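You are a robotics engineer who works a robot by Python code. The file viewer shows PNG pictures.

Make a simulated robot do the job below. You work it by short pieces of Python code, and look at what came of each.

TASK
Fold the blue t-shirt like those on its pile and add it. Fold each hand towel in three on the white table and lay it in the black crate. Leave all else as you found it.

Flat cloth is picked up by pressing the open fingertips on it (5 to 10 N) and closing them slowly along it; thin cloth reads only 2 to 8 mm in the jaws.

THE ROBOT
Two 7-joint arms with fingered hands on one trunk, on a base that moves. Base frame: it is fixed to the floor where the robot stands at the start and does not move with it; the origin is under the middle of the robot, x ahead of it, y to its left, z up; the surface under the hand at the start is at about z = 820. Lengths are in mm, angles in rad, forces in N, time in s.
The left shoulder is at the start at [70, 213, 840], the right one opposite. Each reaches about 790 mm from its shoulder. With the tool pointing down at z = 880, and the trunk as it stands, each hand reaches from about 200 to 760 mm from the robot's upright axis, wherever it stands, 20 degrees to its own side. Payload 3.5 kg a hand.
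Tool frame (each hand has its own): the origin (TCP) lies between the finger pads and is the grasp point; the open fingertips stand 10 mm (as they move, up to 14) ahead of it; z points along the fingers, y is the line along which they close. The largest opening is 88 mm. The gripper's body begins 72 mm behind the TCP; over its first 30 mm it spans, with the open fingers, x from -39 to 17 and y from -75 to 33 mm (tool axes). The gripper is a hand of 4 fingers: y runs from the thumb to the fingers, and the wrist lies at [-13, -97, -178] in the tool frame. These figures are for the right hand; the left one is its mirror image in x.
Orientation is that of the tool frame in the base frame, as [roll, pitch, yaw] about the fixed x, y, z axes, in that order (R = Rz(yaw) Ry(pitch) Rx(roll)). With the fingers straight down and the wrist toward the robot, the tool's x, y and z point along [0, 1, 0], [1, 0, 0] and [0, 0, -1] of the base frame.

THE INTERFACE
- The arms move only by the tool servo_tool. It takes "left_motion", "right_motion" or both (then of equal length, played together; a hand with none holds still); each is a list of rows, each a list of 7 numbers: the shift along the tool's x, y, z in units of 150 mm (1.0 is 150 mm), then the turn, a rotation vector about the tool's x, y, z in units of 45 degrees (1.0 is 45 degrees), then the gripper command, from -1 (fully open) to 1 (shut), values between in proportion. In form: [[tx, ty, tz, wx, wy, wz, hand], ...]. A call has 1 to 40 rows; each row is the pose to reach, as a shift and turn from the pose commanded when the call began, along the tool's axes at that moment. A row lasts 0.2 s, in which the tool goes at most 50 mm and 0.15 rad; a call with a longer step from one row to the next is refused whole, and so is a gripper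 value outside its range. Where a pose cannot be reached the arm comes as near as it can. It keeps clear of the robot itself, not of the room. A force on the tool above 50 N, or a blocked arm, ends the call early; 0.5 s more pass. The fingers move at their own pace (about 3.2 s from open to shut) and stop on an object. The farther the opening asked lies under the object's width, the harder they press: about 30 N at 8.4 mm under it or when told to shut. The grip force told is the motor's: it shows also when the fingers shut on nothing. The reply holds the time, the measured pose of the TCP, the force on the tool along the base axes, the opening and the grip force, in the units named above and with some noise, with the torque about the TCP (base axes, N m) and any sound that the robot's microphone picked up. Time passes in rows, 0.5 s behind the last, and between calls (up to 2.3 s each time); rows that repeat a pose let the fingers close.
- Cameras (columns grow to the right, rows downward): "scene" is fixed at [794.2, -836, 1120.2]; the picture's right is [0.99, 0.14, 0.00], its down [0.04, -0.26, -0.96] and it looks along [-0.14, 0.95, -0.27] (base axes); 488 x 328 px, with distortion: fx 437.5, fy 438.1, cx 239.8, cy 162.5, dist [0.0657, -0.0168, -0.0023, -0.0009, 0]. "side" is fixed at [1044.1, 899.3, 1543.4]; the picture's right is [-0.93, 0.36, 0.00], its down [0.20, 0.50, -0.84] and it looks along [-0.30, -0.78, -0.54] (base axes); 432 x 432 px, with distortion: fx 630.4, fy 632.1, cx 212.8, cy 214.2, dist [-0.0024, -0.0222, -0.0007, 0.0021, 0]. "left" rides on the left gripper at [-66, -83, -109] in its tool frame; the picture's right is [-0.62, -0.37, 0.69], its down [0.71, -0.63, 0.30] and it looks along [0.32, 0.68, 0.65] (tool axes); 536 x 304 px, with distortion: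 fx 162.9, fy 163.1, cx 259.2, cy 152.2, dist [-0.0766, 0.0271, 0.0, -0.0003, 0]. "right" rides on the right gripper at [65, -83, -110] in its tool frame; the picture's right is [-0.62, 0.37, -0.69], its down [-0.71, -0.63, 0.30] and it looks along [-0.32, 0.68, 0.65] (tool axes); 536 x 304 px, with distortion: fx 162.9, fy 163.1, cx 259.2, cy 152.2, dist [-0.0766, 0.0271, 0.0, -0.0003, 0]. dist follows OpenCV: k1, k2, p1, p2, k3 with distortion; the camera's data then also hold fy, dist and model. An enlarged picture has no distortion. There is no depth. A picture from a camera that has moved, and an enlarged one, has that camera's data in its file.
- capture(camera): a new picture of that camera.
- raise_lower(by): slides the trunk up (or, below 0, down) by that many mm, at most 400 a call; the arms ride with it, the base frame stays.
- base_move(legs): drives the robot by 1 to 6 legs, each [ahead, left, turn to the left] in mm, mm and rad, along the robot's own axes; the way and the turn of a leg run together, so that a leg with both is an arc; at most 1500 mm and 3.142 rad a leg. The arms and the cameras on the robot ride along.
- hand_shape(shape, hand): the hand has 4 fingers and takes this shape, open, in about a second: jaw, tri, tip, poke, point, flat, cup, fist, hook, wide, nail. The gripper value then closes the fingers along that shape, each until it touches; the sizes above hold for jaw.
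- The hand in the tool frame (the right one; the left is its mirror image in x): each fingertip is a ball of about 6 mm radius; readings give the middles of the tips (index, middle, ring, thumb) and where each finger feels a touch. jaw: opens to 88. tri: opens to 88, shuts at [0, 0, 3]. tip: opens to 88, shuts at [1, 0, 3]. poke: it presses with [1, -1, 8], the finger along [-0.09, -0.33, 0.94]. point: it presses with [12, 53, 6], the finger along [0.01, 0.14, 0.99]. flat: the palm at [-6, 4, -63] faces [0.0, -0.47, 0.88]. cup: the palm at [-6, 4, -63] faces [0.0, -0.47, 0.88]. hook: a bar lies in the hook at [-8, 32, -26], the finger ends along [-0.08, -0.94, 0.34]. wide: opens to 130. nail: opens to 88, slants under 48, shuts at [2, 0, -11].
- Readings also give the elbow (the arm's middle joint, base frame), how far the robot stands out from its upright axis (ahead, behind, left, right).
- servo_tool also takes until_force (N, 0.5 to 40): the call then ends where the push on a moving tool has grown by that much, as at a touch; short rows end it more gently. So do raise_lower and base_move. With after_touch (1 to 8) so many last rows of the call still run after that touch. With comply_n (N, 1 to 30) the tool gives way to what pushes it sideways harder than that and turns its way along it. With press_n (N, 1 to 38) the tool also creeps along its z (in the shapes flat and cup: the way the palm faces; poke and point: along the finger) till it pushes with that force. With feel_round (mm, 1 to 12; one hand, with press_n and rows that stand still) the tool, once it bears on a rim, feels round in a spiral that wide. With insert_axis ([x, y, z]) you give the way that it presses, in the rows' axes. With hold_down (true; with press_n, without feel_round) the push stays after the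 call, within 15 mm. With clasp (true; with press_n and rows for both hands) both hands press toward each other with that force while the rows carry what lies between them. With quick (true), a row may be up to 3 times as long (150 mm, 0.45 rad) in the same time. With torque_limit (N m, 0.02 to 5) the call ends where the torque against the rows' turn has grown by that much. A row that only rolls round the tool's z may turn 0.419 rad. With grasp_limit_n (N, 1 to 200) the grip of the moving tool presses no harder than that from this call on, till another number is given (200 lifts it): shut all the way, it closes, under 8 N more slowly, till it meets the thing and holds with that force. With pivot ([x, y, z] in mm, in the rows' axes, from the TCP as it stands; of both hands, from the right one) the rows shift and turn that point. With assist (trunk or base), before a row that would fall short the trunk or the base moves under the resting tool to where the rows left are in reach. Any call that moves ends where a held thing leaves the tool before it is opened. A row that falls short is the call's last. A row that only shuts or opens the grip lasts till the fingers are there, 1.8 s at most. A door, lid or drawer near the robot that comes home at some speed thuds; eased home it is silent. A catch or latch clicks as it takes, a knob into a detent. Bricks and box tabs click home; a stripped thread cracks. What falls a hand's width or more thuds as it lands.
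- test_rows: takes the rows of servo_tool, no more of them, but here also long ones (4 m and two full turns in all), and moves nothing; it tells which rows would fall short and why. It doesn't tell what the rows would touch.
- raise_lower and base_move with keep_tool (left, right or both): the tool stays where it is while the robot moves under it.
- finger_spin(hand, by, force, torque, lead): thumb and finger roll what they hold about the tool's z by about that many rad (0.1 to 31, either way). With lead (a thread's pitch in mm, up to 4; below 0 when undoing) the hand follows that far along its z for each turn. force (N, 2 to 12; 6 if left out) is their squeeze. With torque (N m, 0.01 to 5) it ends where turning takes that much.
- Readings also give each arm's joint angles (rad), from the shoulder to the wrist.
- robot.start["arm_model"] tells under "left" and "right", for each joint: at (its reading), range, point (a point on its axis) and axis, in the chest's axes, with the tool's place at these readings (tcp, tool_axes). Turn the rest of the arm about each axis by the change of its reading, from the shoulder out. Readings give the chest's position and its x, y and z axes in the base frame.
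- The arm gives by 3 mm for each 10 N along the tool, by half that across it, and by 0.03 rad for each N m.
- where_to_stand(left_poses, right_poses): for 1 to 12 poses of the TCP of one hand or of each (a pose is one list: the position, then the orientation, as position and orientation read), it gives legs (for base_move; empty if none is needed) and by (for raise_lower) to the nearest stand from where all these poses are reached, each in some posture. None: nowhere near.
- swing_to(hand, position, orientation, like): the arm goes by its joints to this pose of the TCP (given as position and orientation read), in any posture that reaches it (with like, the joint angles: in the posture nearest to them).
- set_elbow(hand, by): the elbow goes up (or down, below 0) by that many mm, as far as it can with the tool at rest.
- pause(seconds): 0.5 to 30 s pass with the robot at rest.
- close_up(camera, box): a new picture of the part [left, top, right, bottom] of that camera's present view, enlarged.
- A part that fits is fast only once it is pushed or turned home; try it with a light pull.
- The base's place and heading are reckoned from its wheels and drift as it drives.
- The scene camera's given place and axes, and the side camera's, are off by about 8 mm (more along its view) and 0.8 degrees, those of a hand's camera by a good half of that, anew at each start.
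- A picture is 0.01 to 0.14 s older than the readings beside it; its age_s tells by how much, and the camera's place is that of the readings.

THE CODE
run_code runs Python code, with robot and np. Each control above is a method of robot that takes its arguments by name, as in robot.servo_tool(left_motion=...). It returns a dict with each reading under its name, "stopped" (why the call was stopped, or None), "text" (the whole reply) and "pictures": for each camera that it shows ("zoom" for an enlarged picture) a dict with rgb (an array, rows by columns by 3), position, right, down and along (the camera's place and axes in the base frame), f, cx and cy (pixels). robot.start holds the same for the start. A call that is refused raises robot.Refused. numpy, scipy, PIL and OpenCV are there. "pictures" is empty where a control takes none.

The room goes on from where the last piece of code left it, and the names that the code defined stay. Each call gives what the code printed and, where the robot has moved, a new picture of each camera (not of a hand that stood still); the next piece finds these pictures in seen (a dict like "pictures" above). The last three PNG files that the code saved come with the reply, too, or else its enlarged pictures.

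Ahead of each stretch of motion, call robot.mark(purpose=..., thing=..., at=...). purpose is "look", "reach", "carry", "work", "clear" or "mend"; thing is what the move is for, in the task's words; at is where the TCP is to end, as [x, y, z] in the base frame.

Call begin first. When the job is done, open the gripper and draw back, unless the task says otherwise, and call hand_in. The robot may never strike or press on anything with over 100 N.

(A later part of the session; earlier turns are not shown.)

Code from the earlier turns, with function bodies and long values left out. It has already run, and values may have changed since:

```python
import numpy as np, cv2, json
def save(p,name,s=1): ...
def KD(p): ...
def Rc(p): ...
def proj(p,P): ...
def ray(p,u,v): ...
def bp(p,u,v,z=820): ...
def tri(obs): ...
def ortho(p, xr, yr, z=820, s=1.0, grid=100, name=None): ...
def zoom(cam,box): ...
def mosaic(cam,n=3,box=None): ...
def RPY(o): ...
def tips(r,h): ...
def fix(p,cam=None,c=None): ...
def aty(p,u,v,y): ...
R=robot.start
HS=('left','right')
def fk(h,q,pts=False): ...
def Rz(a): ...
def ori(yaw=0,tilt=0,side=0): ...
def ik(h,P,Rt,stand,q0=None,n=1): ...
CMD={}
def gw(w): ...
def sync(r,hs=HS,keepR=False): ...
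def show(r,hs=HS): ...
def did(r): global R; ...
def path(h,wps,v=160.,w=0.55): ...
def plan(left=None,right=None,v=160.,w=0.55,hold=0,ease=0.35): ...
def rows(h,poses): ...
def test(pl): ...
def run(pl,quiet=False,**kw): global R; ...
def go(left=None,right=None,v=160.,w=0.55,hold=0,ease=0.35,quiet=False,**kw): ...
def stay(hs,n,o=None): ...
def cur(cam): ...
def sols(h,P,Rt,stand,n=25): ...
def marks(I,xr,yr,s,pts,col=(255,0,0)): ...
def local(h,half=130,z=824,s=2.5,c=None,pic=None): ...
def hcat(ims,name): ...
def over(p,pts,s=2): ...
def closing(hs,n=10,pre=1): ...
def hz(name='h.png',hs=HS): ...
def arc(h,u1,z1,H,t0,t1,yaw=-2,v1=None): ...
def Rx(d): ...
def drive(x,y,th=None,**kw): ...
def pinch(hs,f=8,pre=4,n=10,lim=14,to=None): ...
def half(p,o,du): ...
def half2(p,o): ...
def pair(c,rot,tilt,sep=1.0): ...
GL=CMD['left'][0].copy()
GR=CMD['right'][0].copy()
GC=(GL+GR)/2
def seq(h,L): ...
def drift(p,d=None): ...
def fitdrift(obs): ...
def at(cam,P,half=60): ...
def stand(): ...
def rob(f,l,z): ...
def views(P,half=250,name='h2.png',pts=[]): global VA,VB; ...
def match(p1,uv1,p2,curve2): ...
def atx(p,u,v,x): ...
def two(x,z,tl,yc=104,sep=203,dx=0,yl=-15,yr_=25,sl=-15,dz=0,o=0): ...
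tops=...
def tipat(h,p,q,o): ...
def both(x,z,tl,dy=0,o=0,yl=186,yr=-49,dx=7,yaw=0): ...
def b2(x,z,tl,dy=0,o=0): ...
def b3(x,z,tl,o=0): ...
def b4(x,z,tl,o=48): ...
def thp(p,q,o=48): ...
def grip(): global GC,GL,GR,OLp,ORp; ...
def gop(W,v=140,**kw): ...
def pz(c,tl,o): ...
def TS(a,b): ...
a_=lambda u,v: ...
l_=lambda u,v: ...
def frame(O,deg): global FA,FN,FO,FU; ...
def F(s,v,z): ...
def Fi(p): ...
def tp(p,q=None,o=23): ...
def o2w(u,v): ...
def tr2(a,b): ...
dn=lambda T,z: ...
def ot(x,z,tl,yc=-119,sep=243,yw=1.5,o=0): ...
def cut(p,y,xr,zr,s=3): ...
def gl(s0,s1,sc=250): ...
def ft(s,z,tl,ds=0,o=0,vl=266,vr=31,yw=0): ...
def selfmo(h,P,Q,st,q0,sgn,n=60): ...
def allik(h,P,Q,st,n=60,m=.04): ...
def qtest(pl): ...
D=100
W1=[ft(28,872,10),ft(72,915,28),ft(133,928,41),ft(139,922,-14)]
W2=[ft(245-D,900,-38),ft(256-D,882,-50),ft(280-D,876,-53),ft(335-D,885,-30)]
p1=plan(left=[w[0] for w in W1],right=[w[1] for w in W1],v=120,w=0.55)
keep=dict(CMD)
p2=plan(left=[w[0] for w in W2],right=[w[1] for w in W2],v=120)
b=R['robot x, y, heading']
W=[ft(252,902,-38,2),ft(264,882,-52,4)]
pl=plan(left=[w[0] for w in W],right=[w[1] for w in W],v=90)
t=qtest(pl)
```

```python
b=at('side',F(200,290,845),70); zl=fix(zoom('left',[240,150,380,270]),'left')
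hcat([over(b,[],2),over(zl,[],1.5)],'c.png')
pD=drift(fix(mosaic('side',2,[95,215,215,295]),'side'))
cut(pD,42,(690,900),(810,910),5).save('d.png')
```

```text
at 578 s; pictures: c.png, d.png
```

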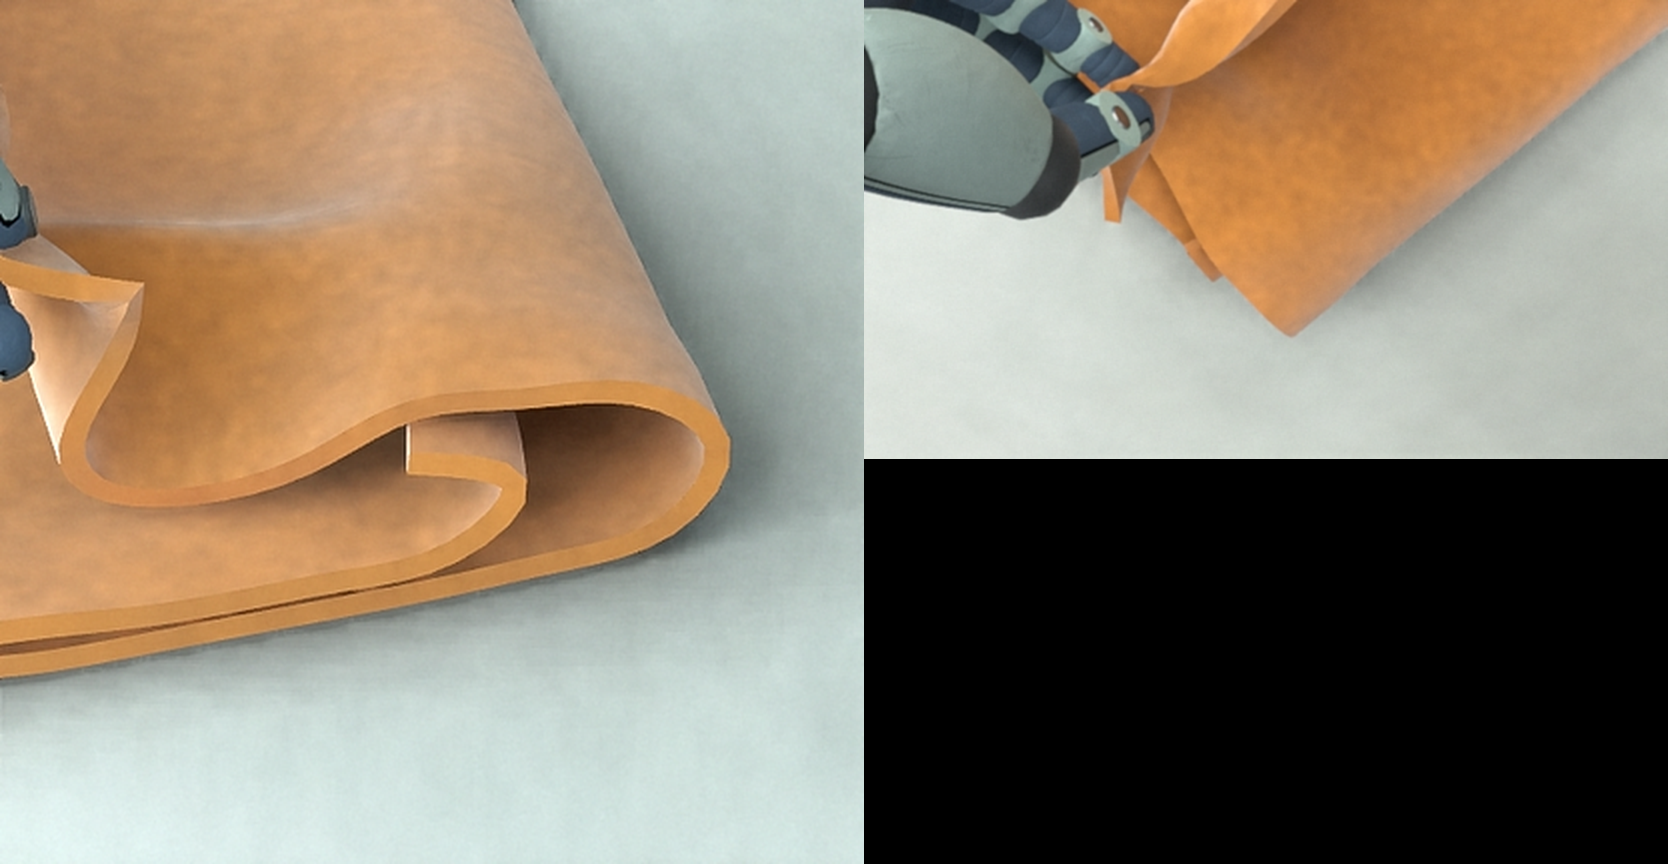

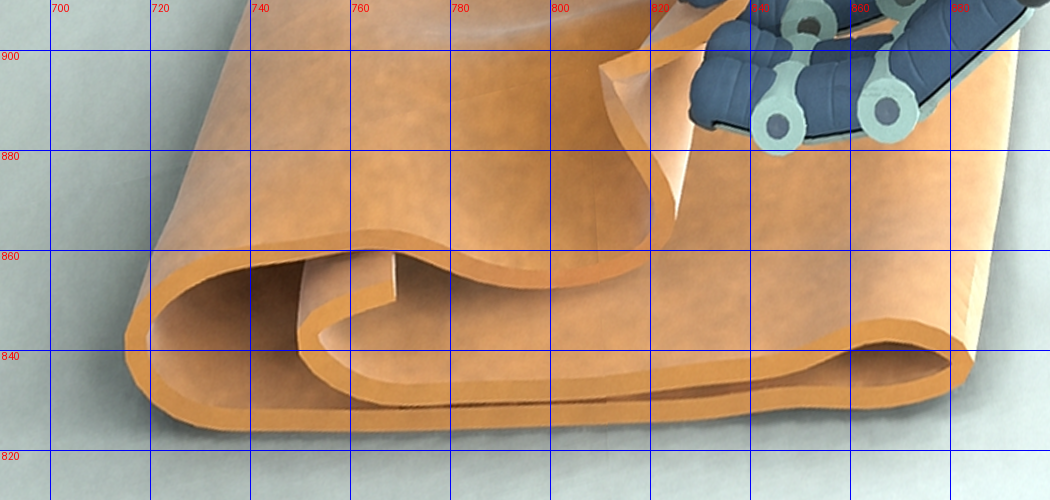

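```python
robot.mark(purpose='mend',thing='orange hand towel',at=[float(x) for x in F(205,266,945)])
pl=plan(left=[(F(240,264,905),ori(FA,-45,-3),0),(F(205,264,948),ori(FA,-32,-3),0)],right=[(F(252,31,895),ori(FA,-47,3),0),(F(232,32,918),ori(FA,-38,3),0)],v=80)
t=qtest(pl); print(t[:200])
if 'every row' in t: run(pl)
pD=drift(fix(mosaic('side',2,[95,195,215,295]),'side'))
cut(pD,42,(690,900),(810,960),5).save('d.png'); gl(153,320,220)
```

```text
every row is in reach
left fingertips at the last pose, as now bent (base frame): [[769.0, -5.0, 941.0], [768.0, 9.0, 943.0], [767.0, 23.0, 944.0], [760.0, -1.0, 949.0]]
right fingertips at the last p
t 580.4 stop None base [294.6, -129.1, 0.02] chest z 1216.6
  left [761.8, -0.1, 948.2] F [0.0, -0.1, -0.2] w 4.9 gf 14.1 elb [600.1, 56.0, 1391.0]
  right [779.2, -233.0, 918.4] F [0.3, 0.4, 1.3] w 6.8 gf 13.7 elb [653.1, -414.9, 1257.1]
   left joints allow a turn about the tool's z of: [1.745, -0.698] | right joints allow a turn about the tool's z of: [0.873, -1.92]
at 580 s; pictures: scene, right, left, side, d.png, c.png
```

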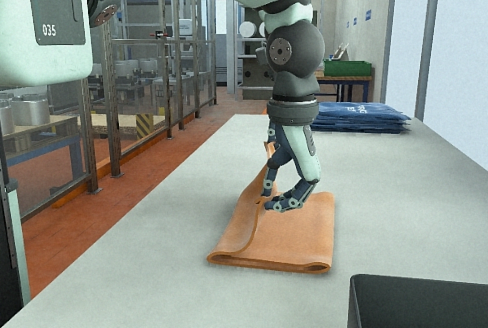

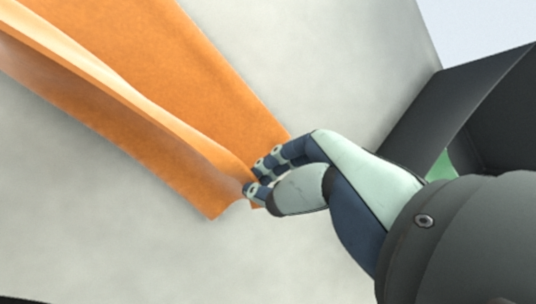

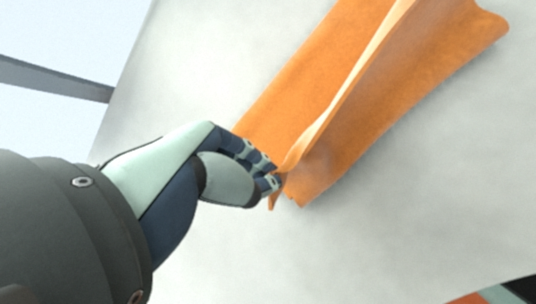

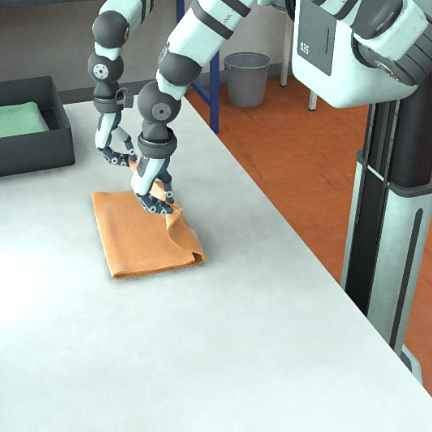

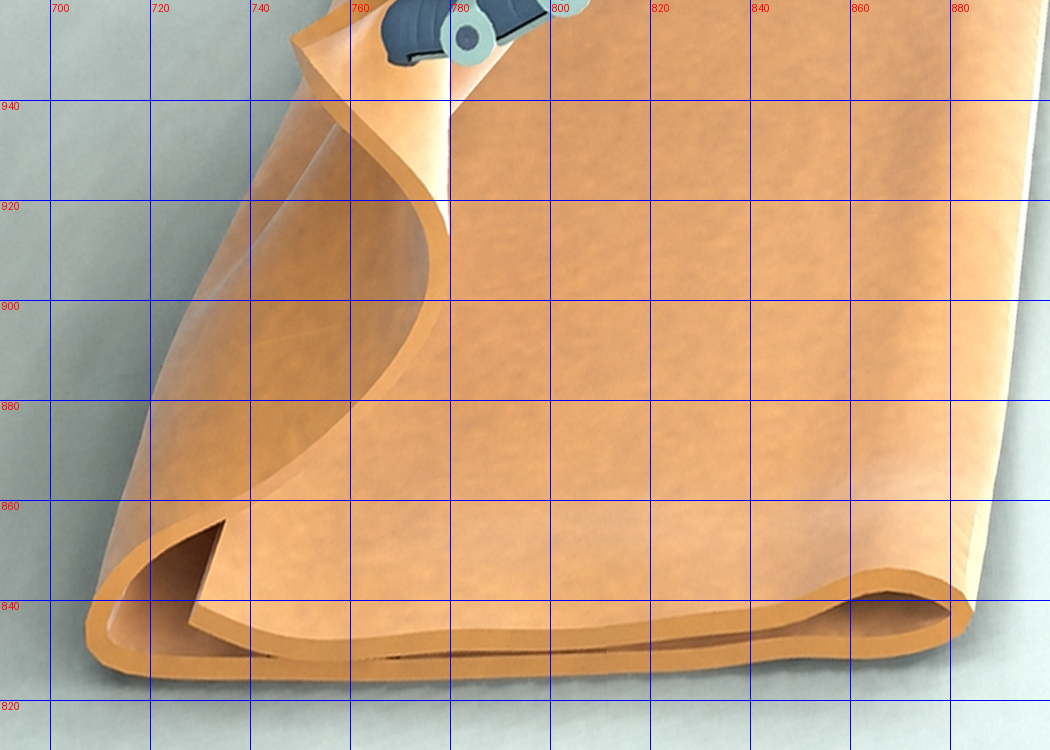

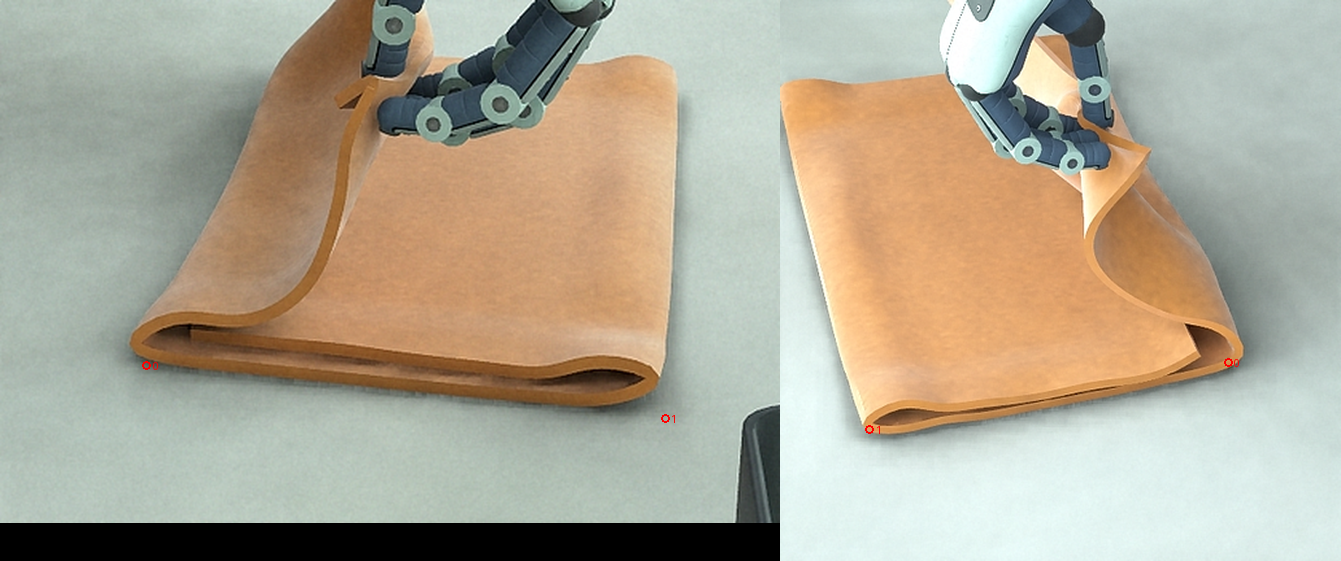

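```python
robot.mark(purpose='work',thing='orange hand towel',at=[float(x) for x in F(268,31,877)])
pl=plan(left=[(F(232,266,920),ori(FA,-42,-3),0),(F(251,267,893),ori(FA,-50,-3),0),(F(260,267,877),ori(FA,-54,-3),0)],right=[(F(248,31,903),ori(FA,-45,3),0),(F(261,31,887),ori(FA,-51,3),0),(F(268,31,877),ori(FA,-54,3),0)],v=70)
t=qtest(pl); print(t[:200])
if 'every row' in t: run(pl)
pD=drift(fix(mosaic('side',2,[95,195,215,295]),'side'))
cut(pD,42,(690,900),(810,920),5).save('d.png'); gl(153,320,220)
```

```text
every row is in reach
left fingertips at the last pose, as now bent (base frame): [[821.0, -4.0, 868.0], [821.0, 9.0, 871.0], [820.0, 23.0, 872.0], [815.0, 0.0, 880.0]]
right fingertips at the last po
t 582.8 stop None base [294.6, -129.1, 0.02] chest z 1216.3
  left [818.5, 0.6, 877.4] F [-0.3, 0.1, 0.1] w 4.8 gf 14.3 elb [657.0, 54.1, 1225.9]
  right [816.7, -235.6, 878.1] F [0.4, 0.1, 1.7] w 6.7 gf 14.1 elb [658.1, -283.0, 1181.1]
   left joints allow a turn about the tool's z of: [0.698, -0.698] | right joints allow a turn about the tool's z of: [0.698, -0.873]
at 583 s; pictures: scene, right, left, side, d.png, c.png
```

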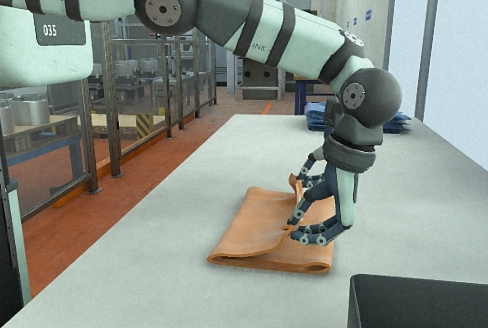

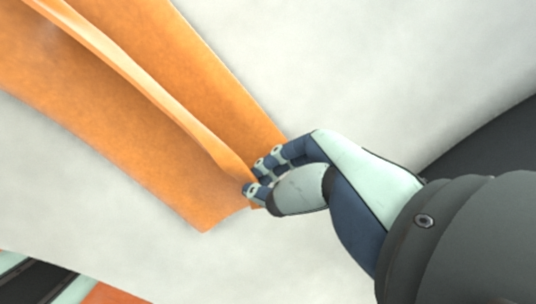

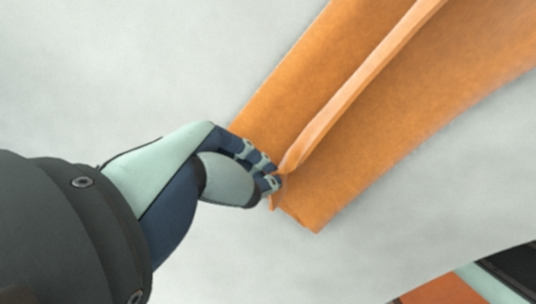

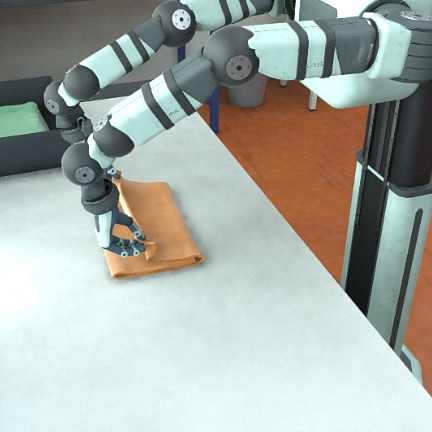

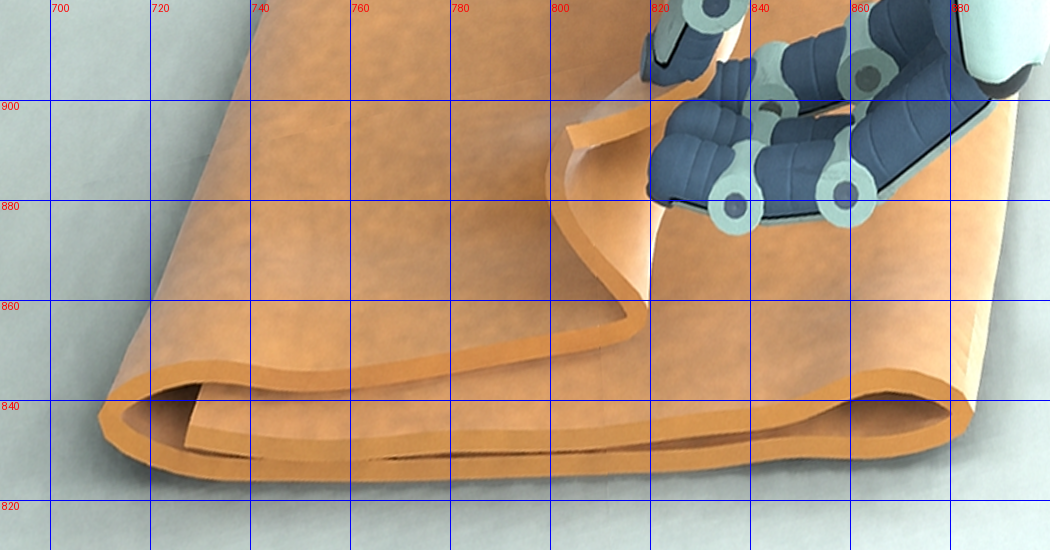

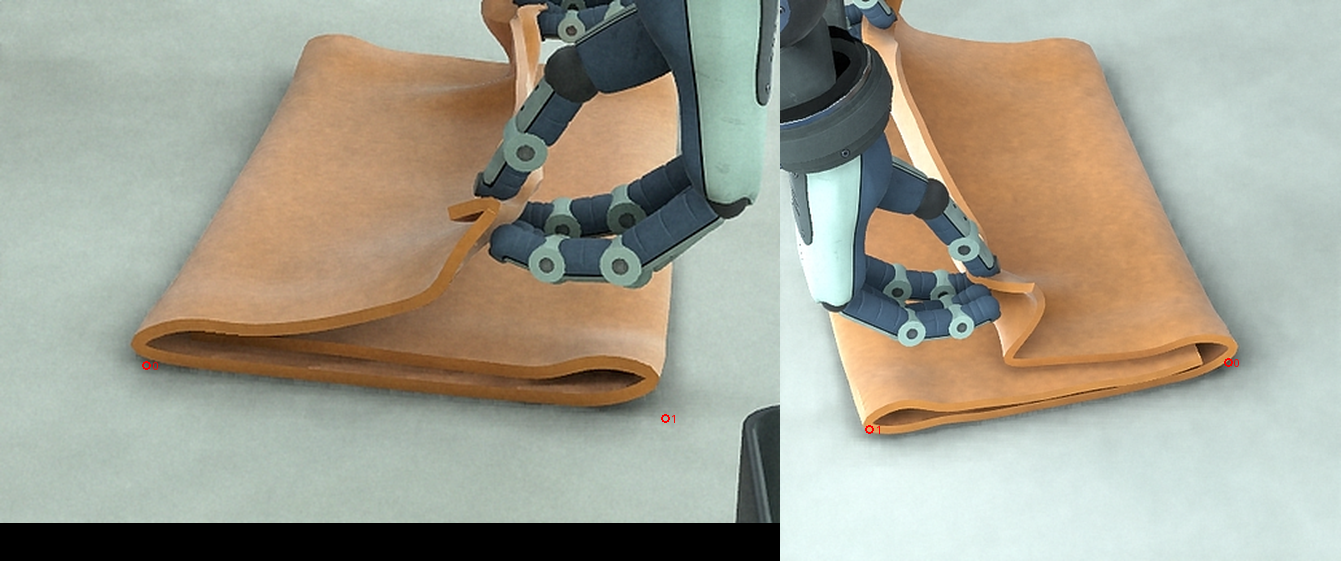

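```python
robot.mark(purpose='clear',thing='orange hand towel',at=[float(x) for x in F(328,31,886)])
S={}
for h in HS:
    p,q=CMD[h]; L=[]; k=1.0 if h=='left' else 0.4
    L.append((p+FU*5*k,q,0)); L.append((p+FU*9*k,q,0)); p=p+FU*9*k
    for i,o in enumerate([11,16,21,26,26]):
        L.append((p-q[:,1]*(o-6)/2+FU*1.5*(i+1),q,o))
    v=267 if h=='left' else 31; sd=-3 if h=='left' else 3
    for s,z,tl in [(280,884,-53),(290,883,-50),(301,882,-46),(312,882,-41),(321,883,-36),(326,885,-31),(328,887,-27)]:
        L.append((F(s,v,z),ori(FA,tl,sd),26))
    S[h]=seq(h,L)
t=qtest(S); print(t[:300])
if 'every row' in t: run(S)
gl(150,320,240); tops(xr=(600,1000),yr=(-340,120),z=835,s=1.7)
hcat([local('left',half=90,z=835,s=3.5),local('right',half=90,z=835,s=3.5)],'d.png')
```

```text
every row is in reach
left fingertips at the last pose, as now bent (base frame): [[893.0, -7.0, 881.0], [891.0, 6.0, 882.0], [889.0, 20.0, 884.0], [883.0, -3.0, 888.0]]
right fingertips at the last pose, as now bent (base frame): [[882.0, -233.0, 882.0], [882.0, -247.0, 881.0], [878.0, -261.0, 885.
t 587.0 stop None base [294.6, -129.1, 0.02] chest z 1216.7
  left [885.4, -2.6, 887.5] F [-0.1, 0.2, 0.0] w 24.6 gf 0.1 elb [650.0, 52.9, 1280.1]
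  right [875.6, -237.7, 887.8] F [0.3, 0.1, 1.0] w 22.9 gf 0.0 elb [662.1, -377.1, 1188.0]
   left joints allow a turn about the tool's z of: [0.873, -1.047] | right joints allow a turn about the tool's z of: [0.349, -1.222]
at 587 s; pictures: scene, right, left, side, c.png, o.png, d.png
```

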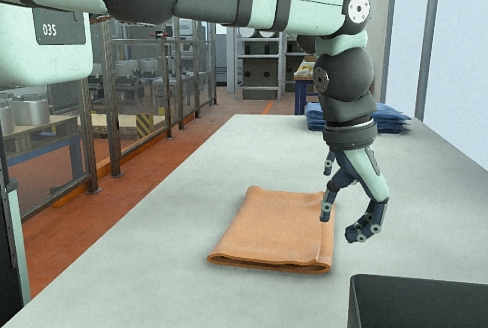

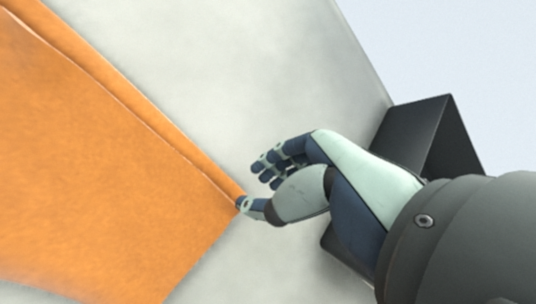

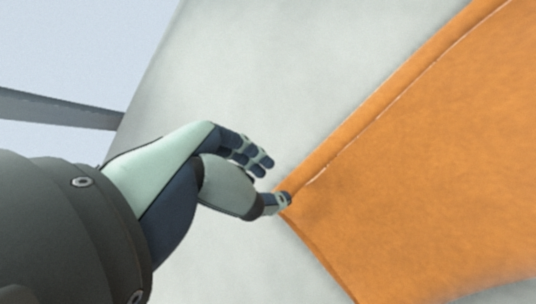

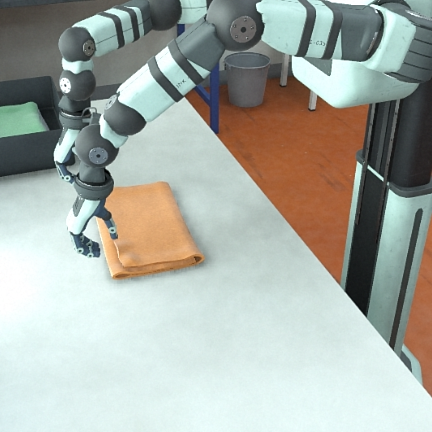

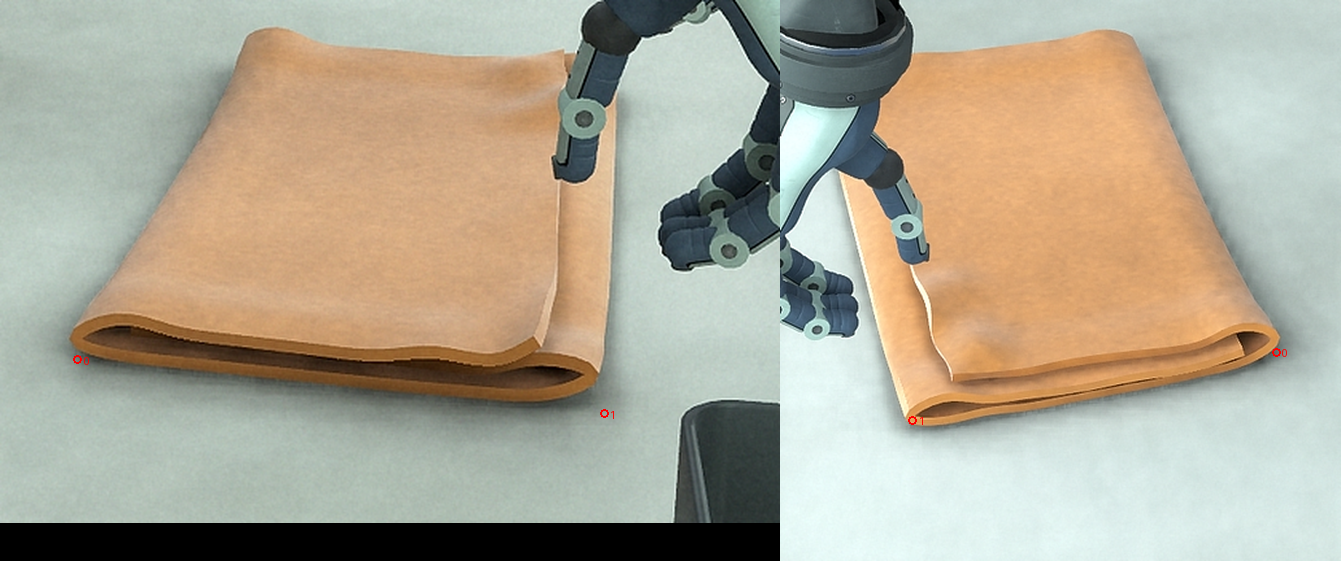

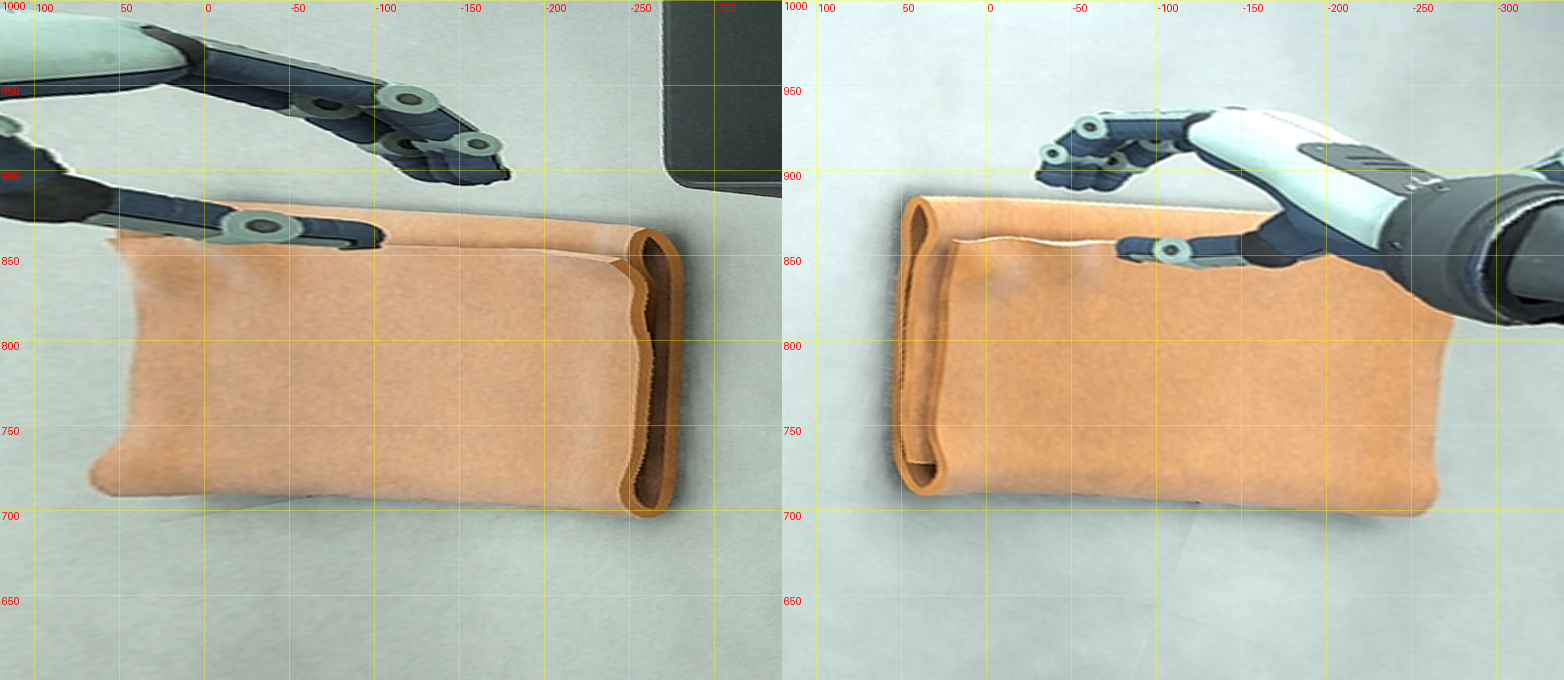

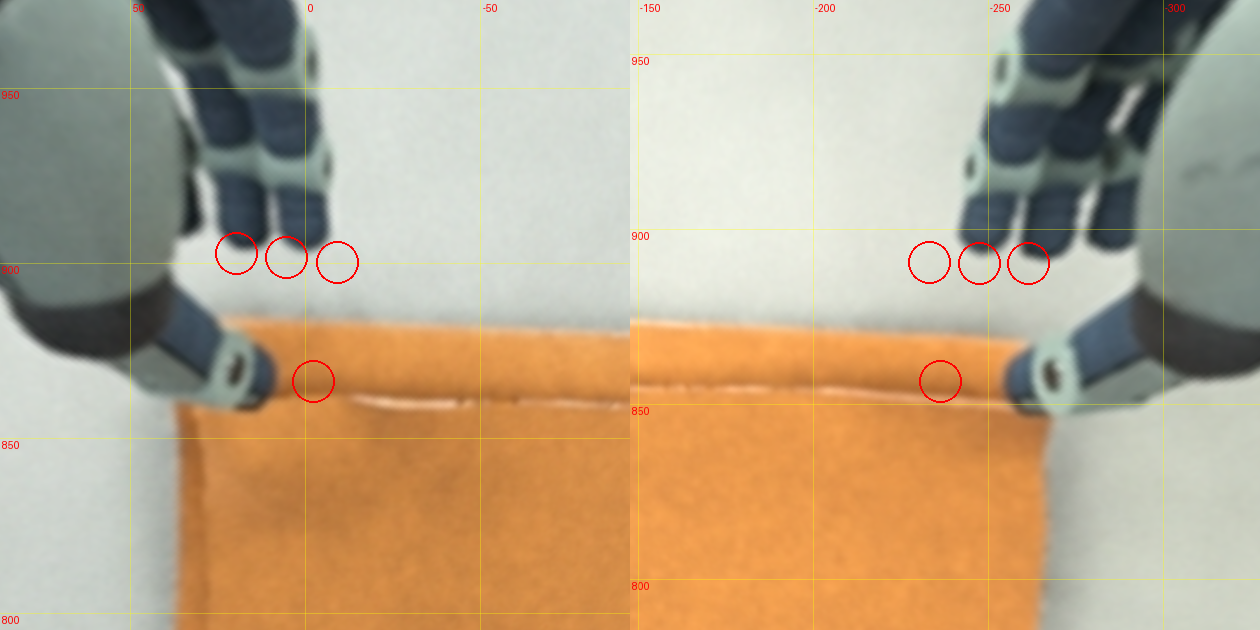

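```python
qL=ori(-3,-13,-3); qR=ori(-3,-13,3)
PL=np.array([861.5,-16,842.]); PR=np.array([851,-216,842.])
pl=plan(left=[(PL+[6,0,30],qL,50),(PL+[0,0,12],qL,50),(PL,qL,50)],right=[(PR+[6,0,30],qR,50),(PR+[0,0,12],qR,50),(PR,qR,50)],v=45)
t=qtest(pl); print(t[:100])
if 'every row' in t:
    robot.mark(purpose='reach',thing='orange hand towel',at=[float(x) for x in PR])
    run(pl,quiet=True); print(tips(R,'left').round(),tips(R,'right').round())
    r=pinch(HS,f=5,pre=3,n=10,lim=14)
    a=at('scene',PR-[40,0,0],110); b=at('side',PL-[40,0,0],110)
    hcat([over(a,[],1.6),over(b,[],1.3)],'c.png'); hz('d.png')
```

```text
every row is in reach
left fingertips at the last pose, as now bent (base frame): [[878.0, -22.0, 83
[[890. -23. 834.]
 [891.  -9. 834.]
 [892.   5. 834.]
 [829. -15. 848.]] [[ 879. -212.  832.]
 [ 878. -226.  831.]
 [ 879. -240.  834.]
 [ 818. -214.  846.]]
pressed [([860.8, -16.8, 839.9], [0.3, -0.3, 5.5]), ([848.5, -215.4, 836.8], [0.6, 0.4, 3.3])]
t 597.1 stop None base [294.6, -129.2, 0.02] chest z 1217.3
  left [858.8, -17.4, 837.5] F [-0.4, -1.1, 6.1] w 11.0 gf 13.9 elb [648.0, 39.9, 1281.9]
  right [847.9, -214.3, 836.6] F [-0.4, 0.7, 7.0] w 13.0 gf 14.0 elb [645.0, -424.0, 1148.0]
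   left joints allow a turn about the tool's z of: [1.396, -1.047] | right joints allow a turn about the tool's z of: [0.873, -1.745]
[[[-6.3, 10.4, 3.2], [9.0, 10.6, 1.3], [23.1, 8.8, 0.6], [0.2, -7.8, 1.6]], [[4.7, 8.2, 1.3], [-8.7, 11.2, 3.1], [-23.7, 8.8, 1.0], [0.9, -8.5, 1.2]]]
at 597 s; pictures: scene, right, left, side, c.png, d.png
```

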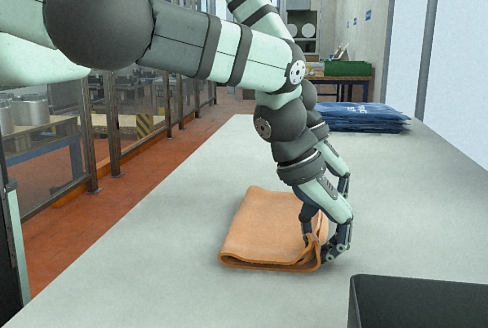

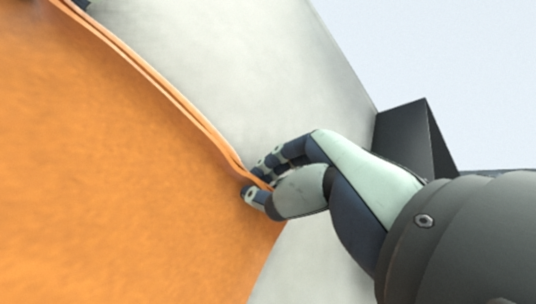

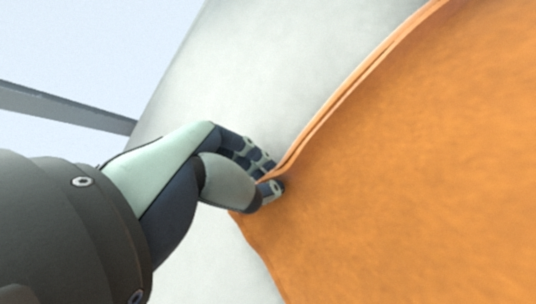

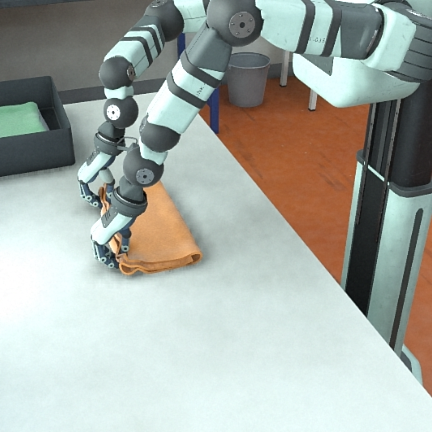

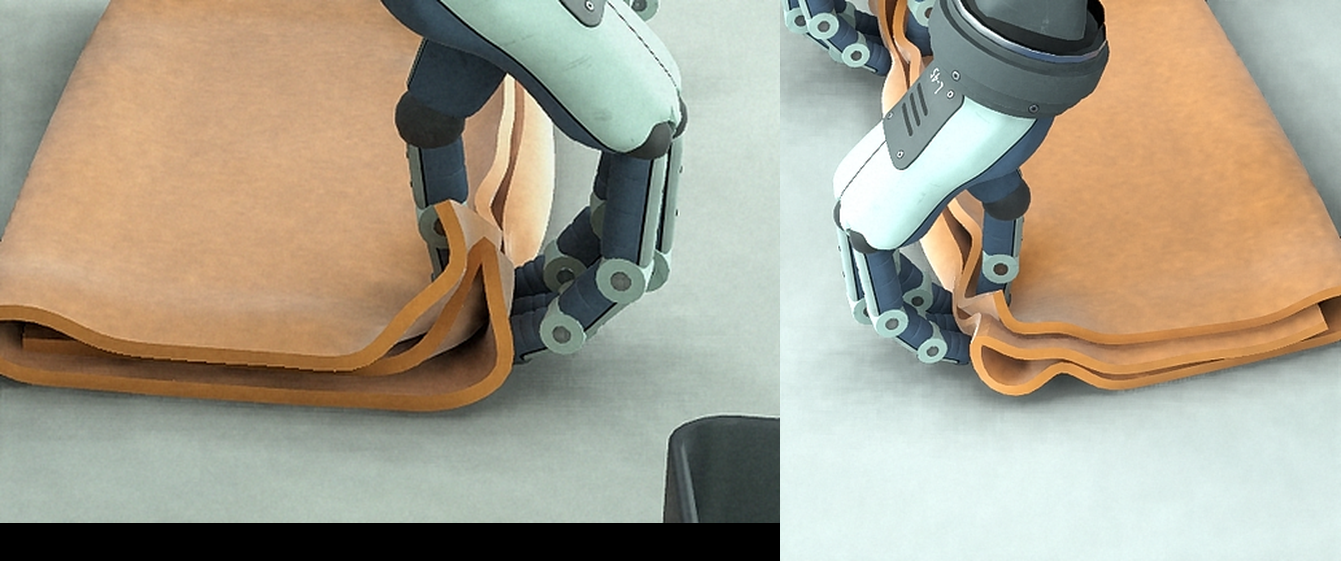

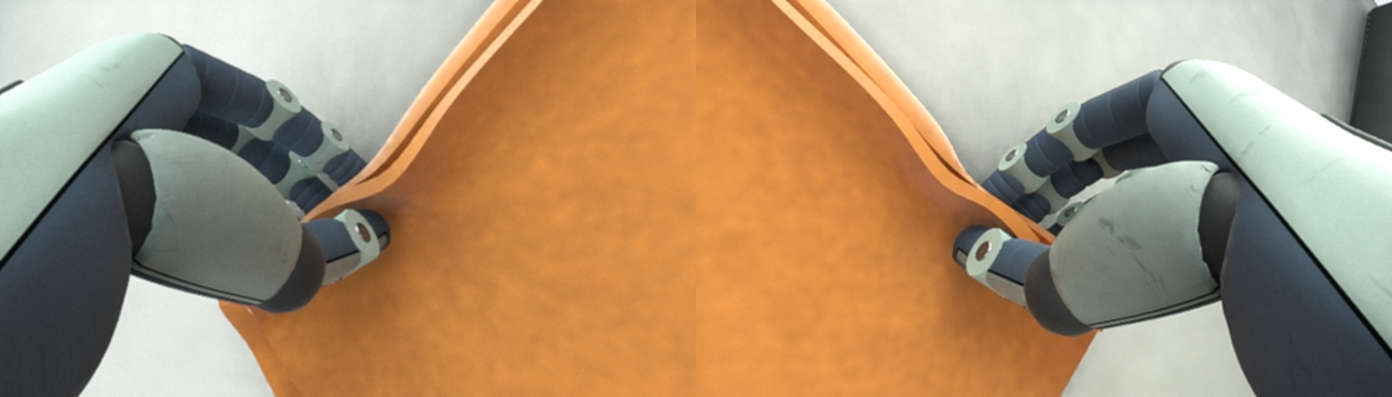

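```python
sync(R,keepR=True); grip(); print(GC,GL-GR)
b=R['robot x, y, heading']
robot.mark(purpose='carry',thing='orange hand towel',at=[1050,-707,897])
W=[pair(GC+[-4,0,45],0,4),pair(GC+[-18,-5,125],3,11),pair((b[0]+528,b[1]-8,1050),10,13),pair((b[0]+528,b[1]-25,1105),16,13)]
r=gop(W,v=130)
if r is not None:
    c=(np.array(R['left_position'])+R['right_position'])/2
    a=at('scene',c-[0,0,70],190); b_=at('side',c-[0,0,70],190)
    hcat([over(a,[],1.6),over(b_,[],1.3)],'c.png'); print(R['right_joint angles'])
```

```text
[ 853.35 -115.85  837.05] [ 10.9 196.9   0. ]
11 rows: every row is in reach
left fingertips at the last pose, as now bent (base frame): [[811.0, -61.0, 1100.0], [809.0, -46.0, 1100.0], [803.0, -33.0, 1100.0], [792.0, -59.0, 1101.0]]
right fingertips at the last pose, as now bent (base frame): [[851.0, -244.0, 1100.0], [857.0, -257.0, 1099.0], [858.0, -272.0, 1100.0], [835.0, -252.0, 1101.0]]
t 600.5 stop None base [294.6, -129.1, 0.02] chest z 1216.7
  left [799.8, -57.0, 1102.8] F [0.2, -0.6, -0.6] w 6.1 gf 14.4 elb [500.9, 34.1, 1474.2]
  right [843.2, -250.7, 1101.7] F [0.0, 1.2, -0.1] w 6.2 gf 14.1 elb [601.2, -499.1, 1312.0]
   left joints allow a turn about the tool's z of: [4.538, -0.349] | right joints allow a turn about the tool's z of: [1.571, -2.793]
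[1.976, 0.675, 1.484, 1.805, 1.236, 0.15, -0.621]
at 601 s; pictures: scene, right, left, side, c.png
```

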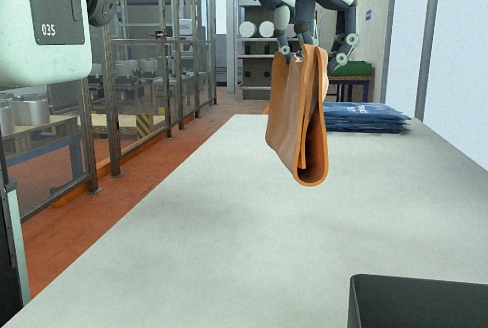

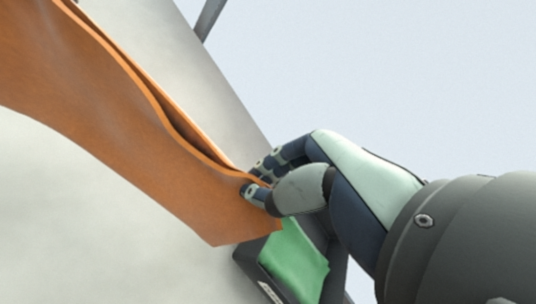

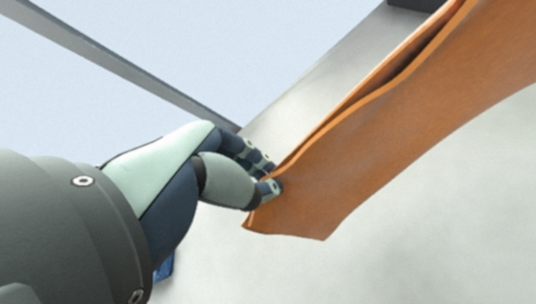

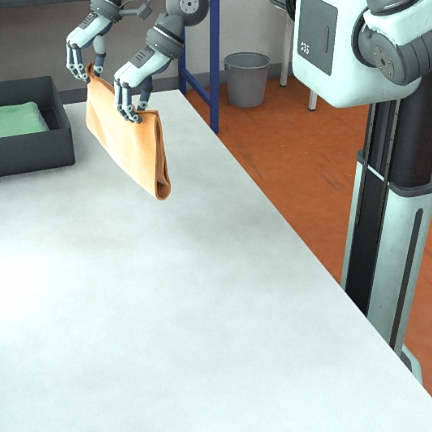

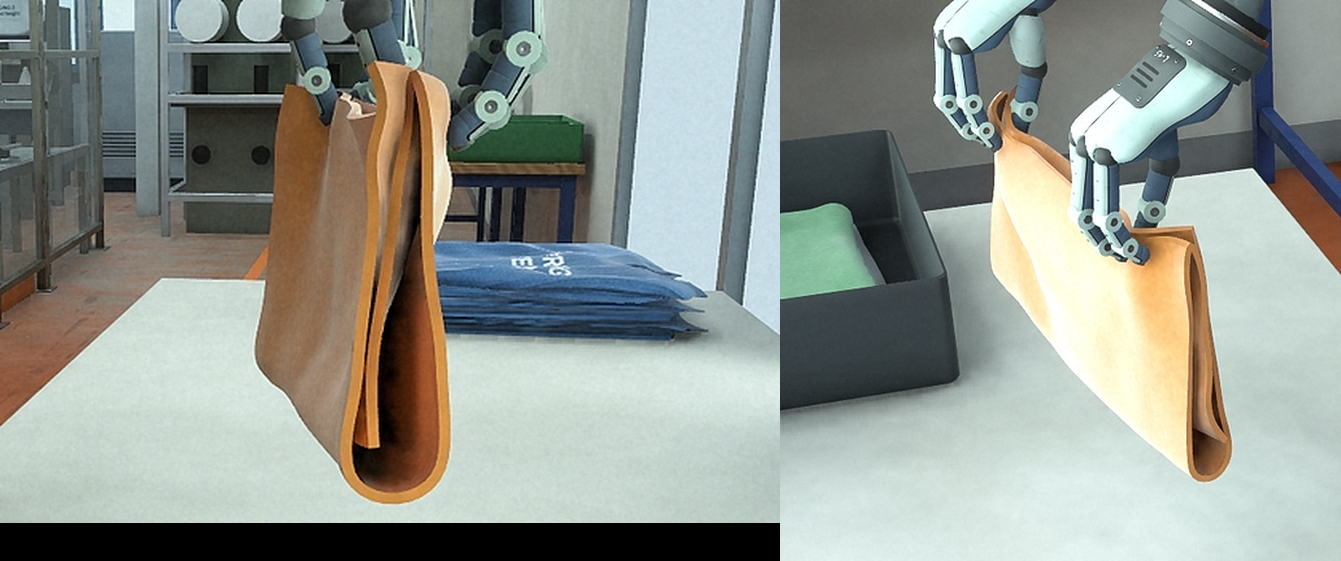

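```python
r=drive(421,-482,-0.26)
c=(np.array(R['left_position'])+R['right_position'])/2; print(c, np.array(R['left_position'])-R['right_position'])
pL=fix(cur('left'),'left'); pR=fix(cur('right'),'right')
hcat([ortho(p,(820,1280),(-880,-400),z=920,s=1.6,grid=50) for p in (pL,pR)],'o.png')
hcat([over(at('side',c-[0,0,120],260),[],1.6)],'c.png')
```

```text
t 603.7 stop None base [422.8, -482.2, -0.269] chest z 1216.7
  left [926.2, -555.0, 1102.2] F [0.0, -0.6, -0.3] w 5.3 gf 13.5 elb [665.0, -383.0, 1474.1]
  right [914.1, -753.1, 1101.4] F [0.4, 1.3, -0.1] w 6.1 gf 13.4 elb [611.8, -922.9, 1311.9]
[ 920.15 -654.05 1101.8 ] [ 12.1 198.1   0.8]
at 604 s; pictures: scene, right, left, side, o.png, c.png
```

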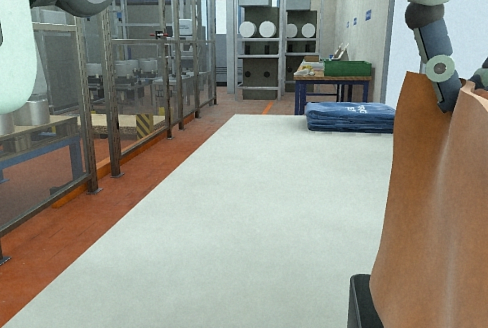

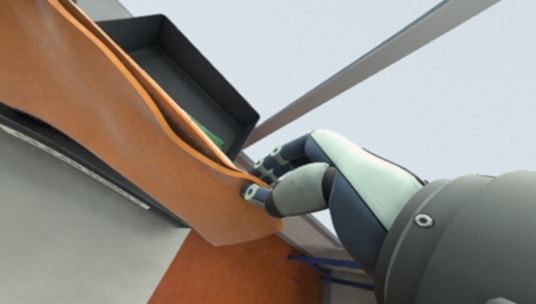

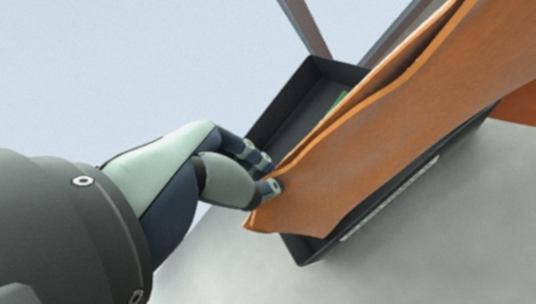

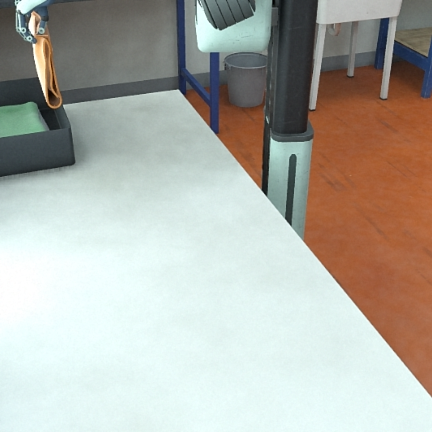

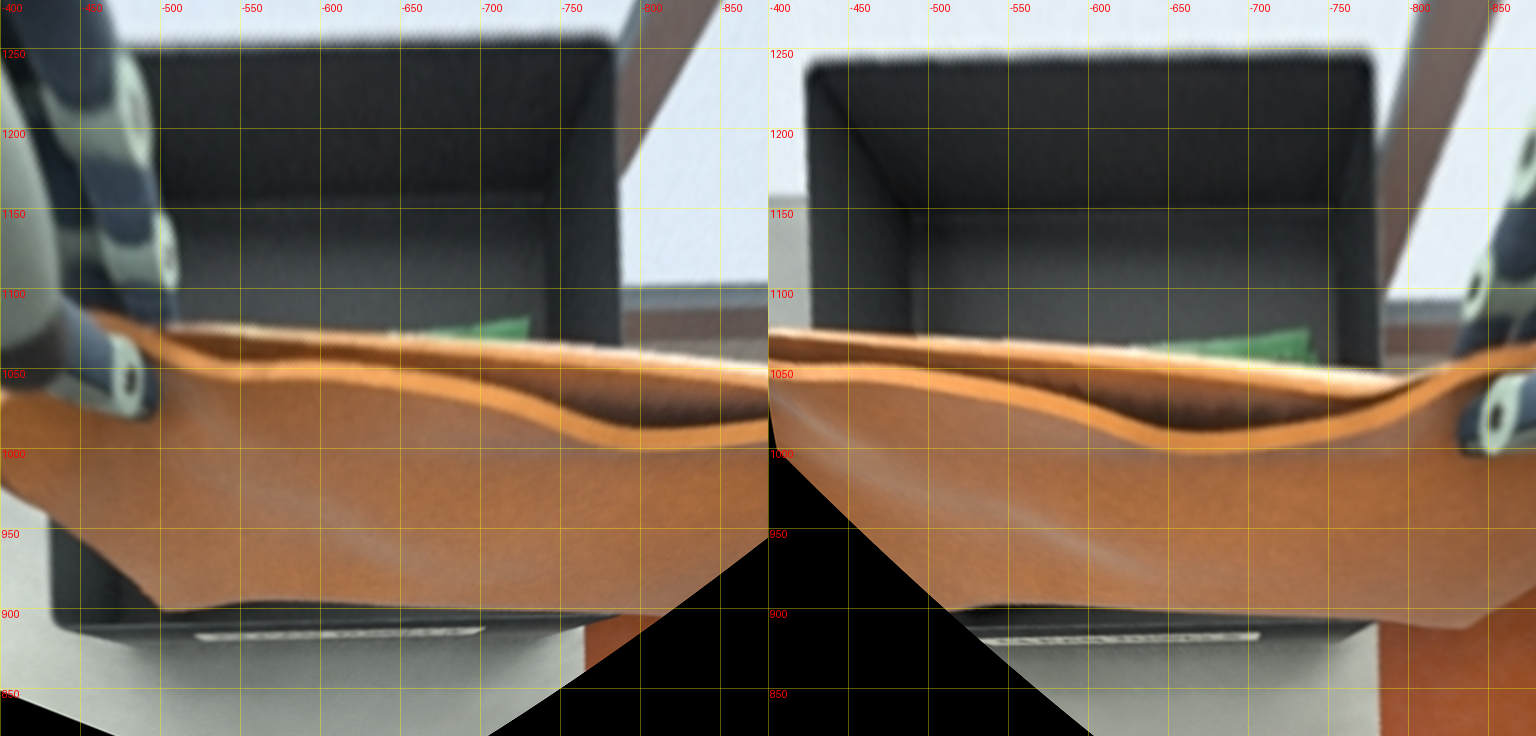

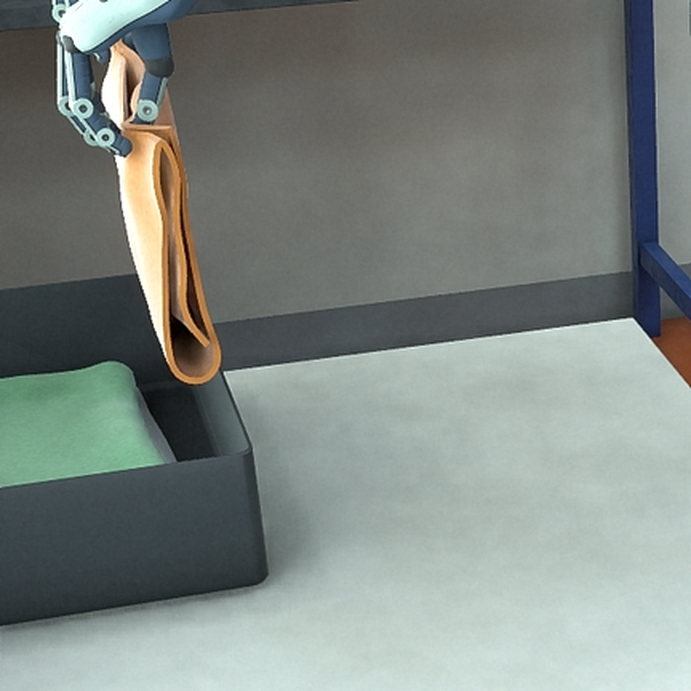

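```python
sync(R,keepR=True); grip(); yc=-608
W=[pair((944,-628,1098),4,0),pair((952,yc,1072),6.5,0),pair((954,yc,1036),6.5,0),pair((971,yc,1000),6.5,-2),pair((1020,yc,960),6.5,-6),pair((1052,yc,925),6.5,-8),pair((1061,yc,905),6.5,-8)]
robot.mark(purpose='carry',thing='orange hand towel',at=[1066,yc-99,905])
r=gop(W,v=115)
if r is not None:
    hcat([over(at('side',(1000,-610,900),200),[],1.6),over(cur('left'),[],1.6)],'c.png')
```

```text
13 rows: every row is in reach
left fingertips at the last pose, as now bent (base frame): [[1065.0, -513.0, 901.0], [1065.0, -499.0, 900.0], [1059.0, -484.0, 903.0], [1049.0, -509.0, 904.0]]
right fingertips at the last pose, as now bent (base frame): [[1074.0, -701.0, 902.0], [1076.0, -716.0, 901.0], [1074.0, -730.0, 903.0], [1059.0, -705.0, 905.0]]
t 608.1 stop None base [422.8, -482.2, -0.269] chest z 1216.7
  left [1057.3, -508.2, 904.7] F [0.0, 0.0, 0.1] w 5.3 gf 14.0 elb [805.9, -399.2, 1313.2]
  right [1070.3, -705.1, 905.2] F [0.1, 0.6, 0.3] w 5.9 gf 13.5 elb [728.1, -709.9, 1179.9]
   left joints allow a turn about the tool's z of: [1.745, -1.047] | right joints allow a turn about the tool's z of: [0.349, -0.349]
at 608 s; pictures: scene, right, left, side, c.png
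```

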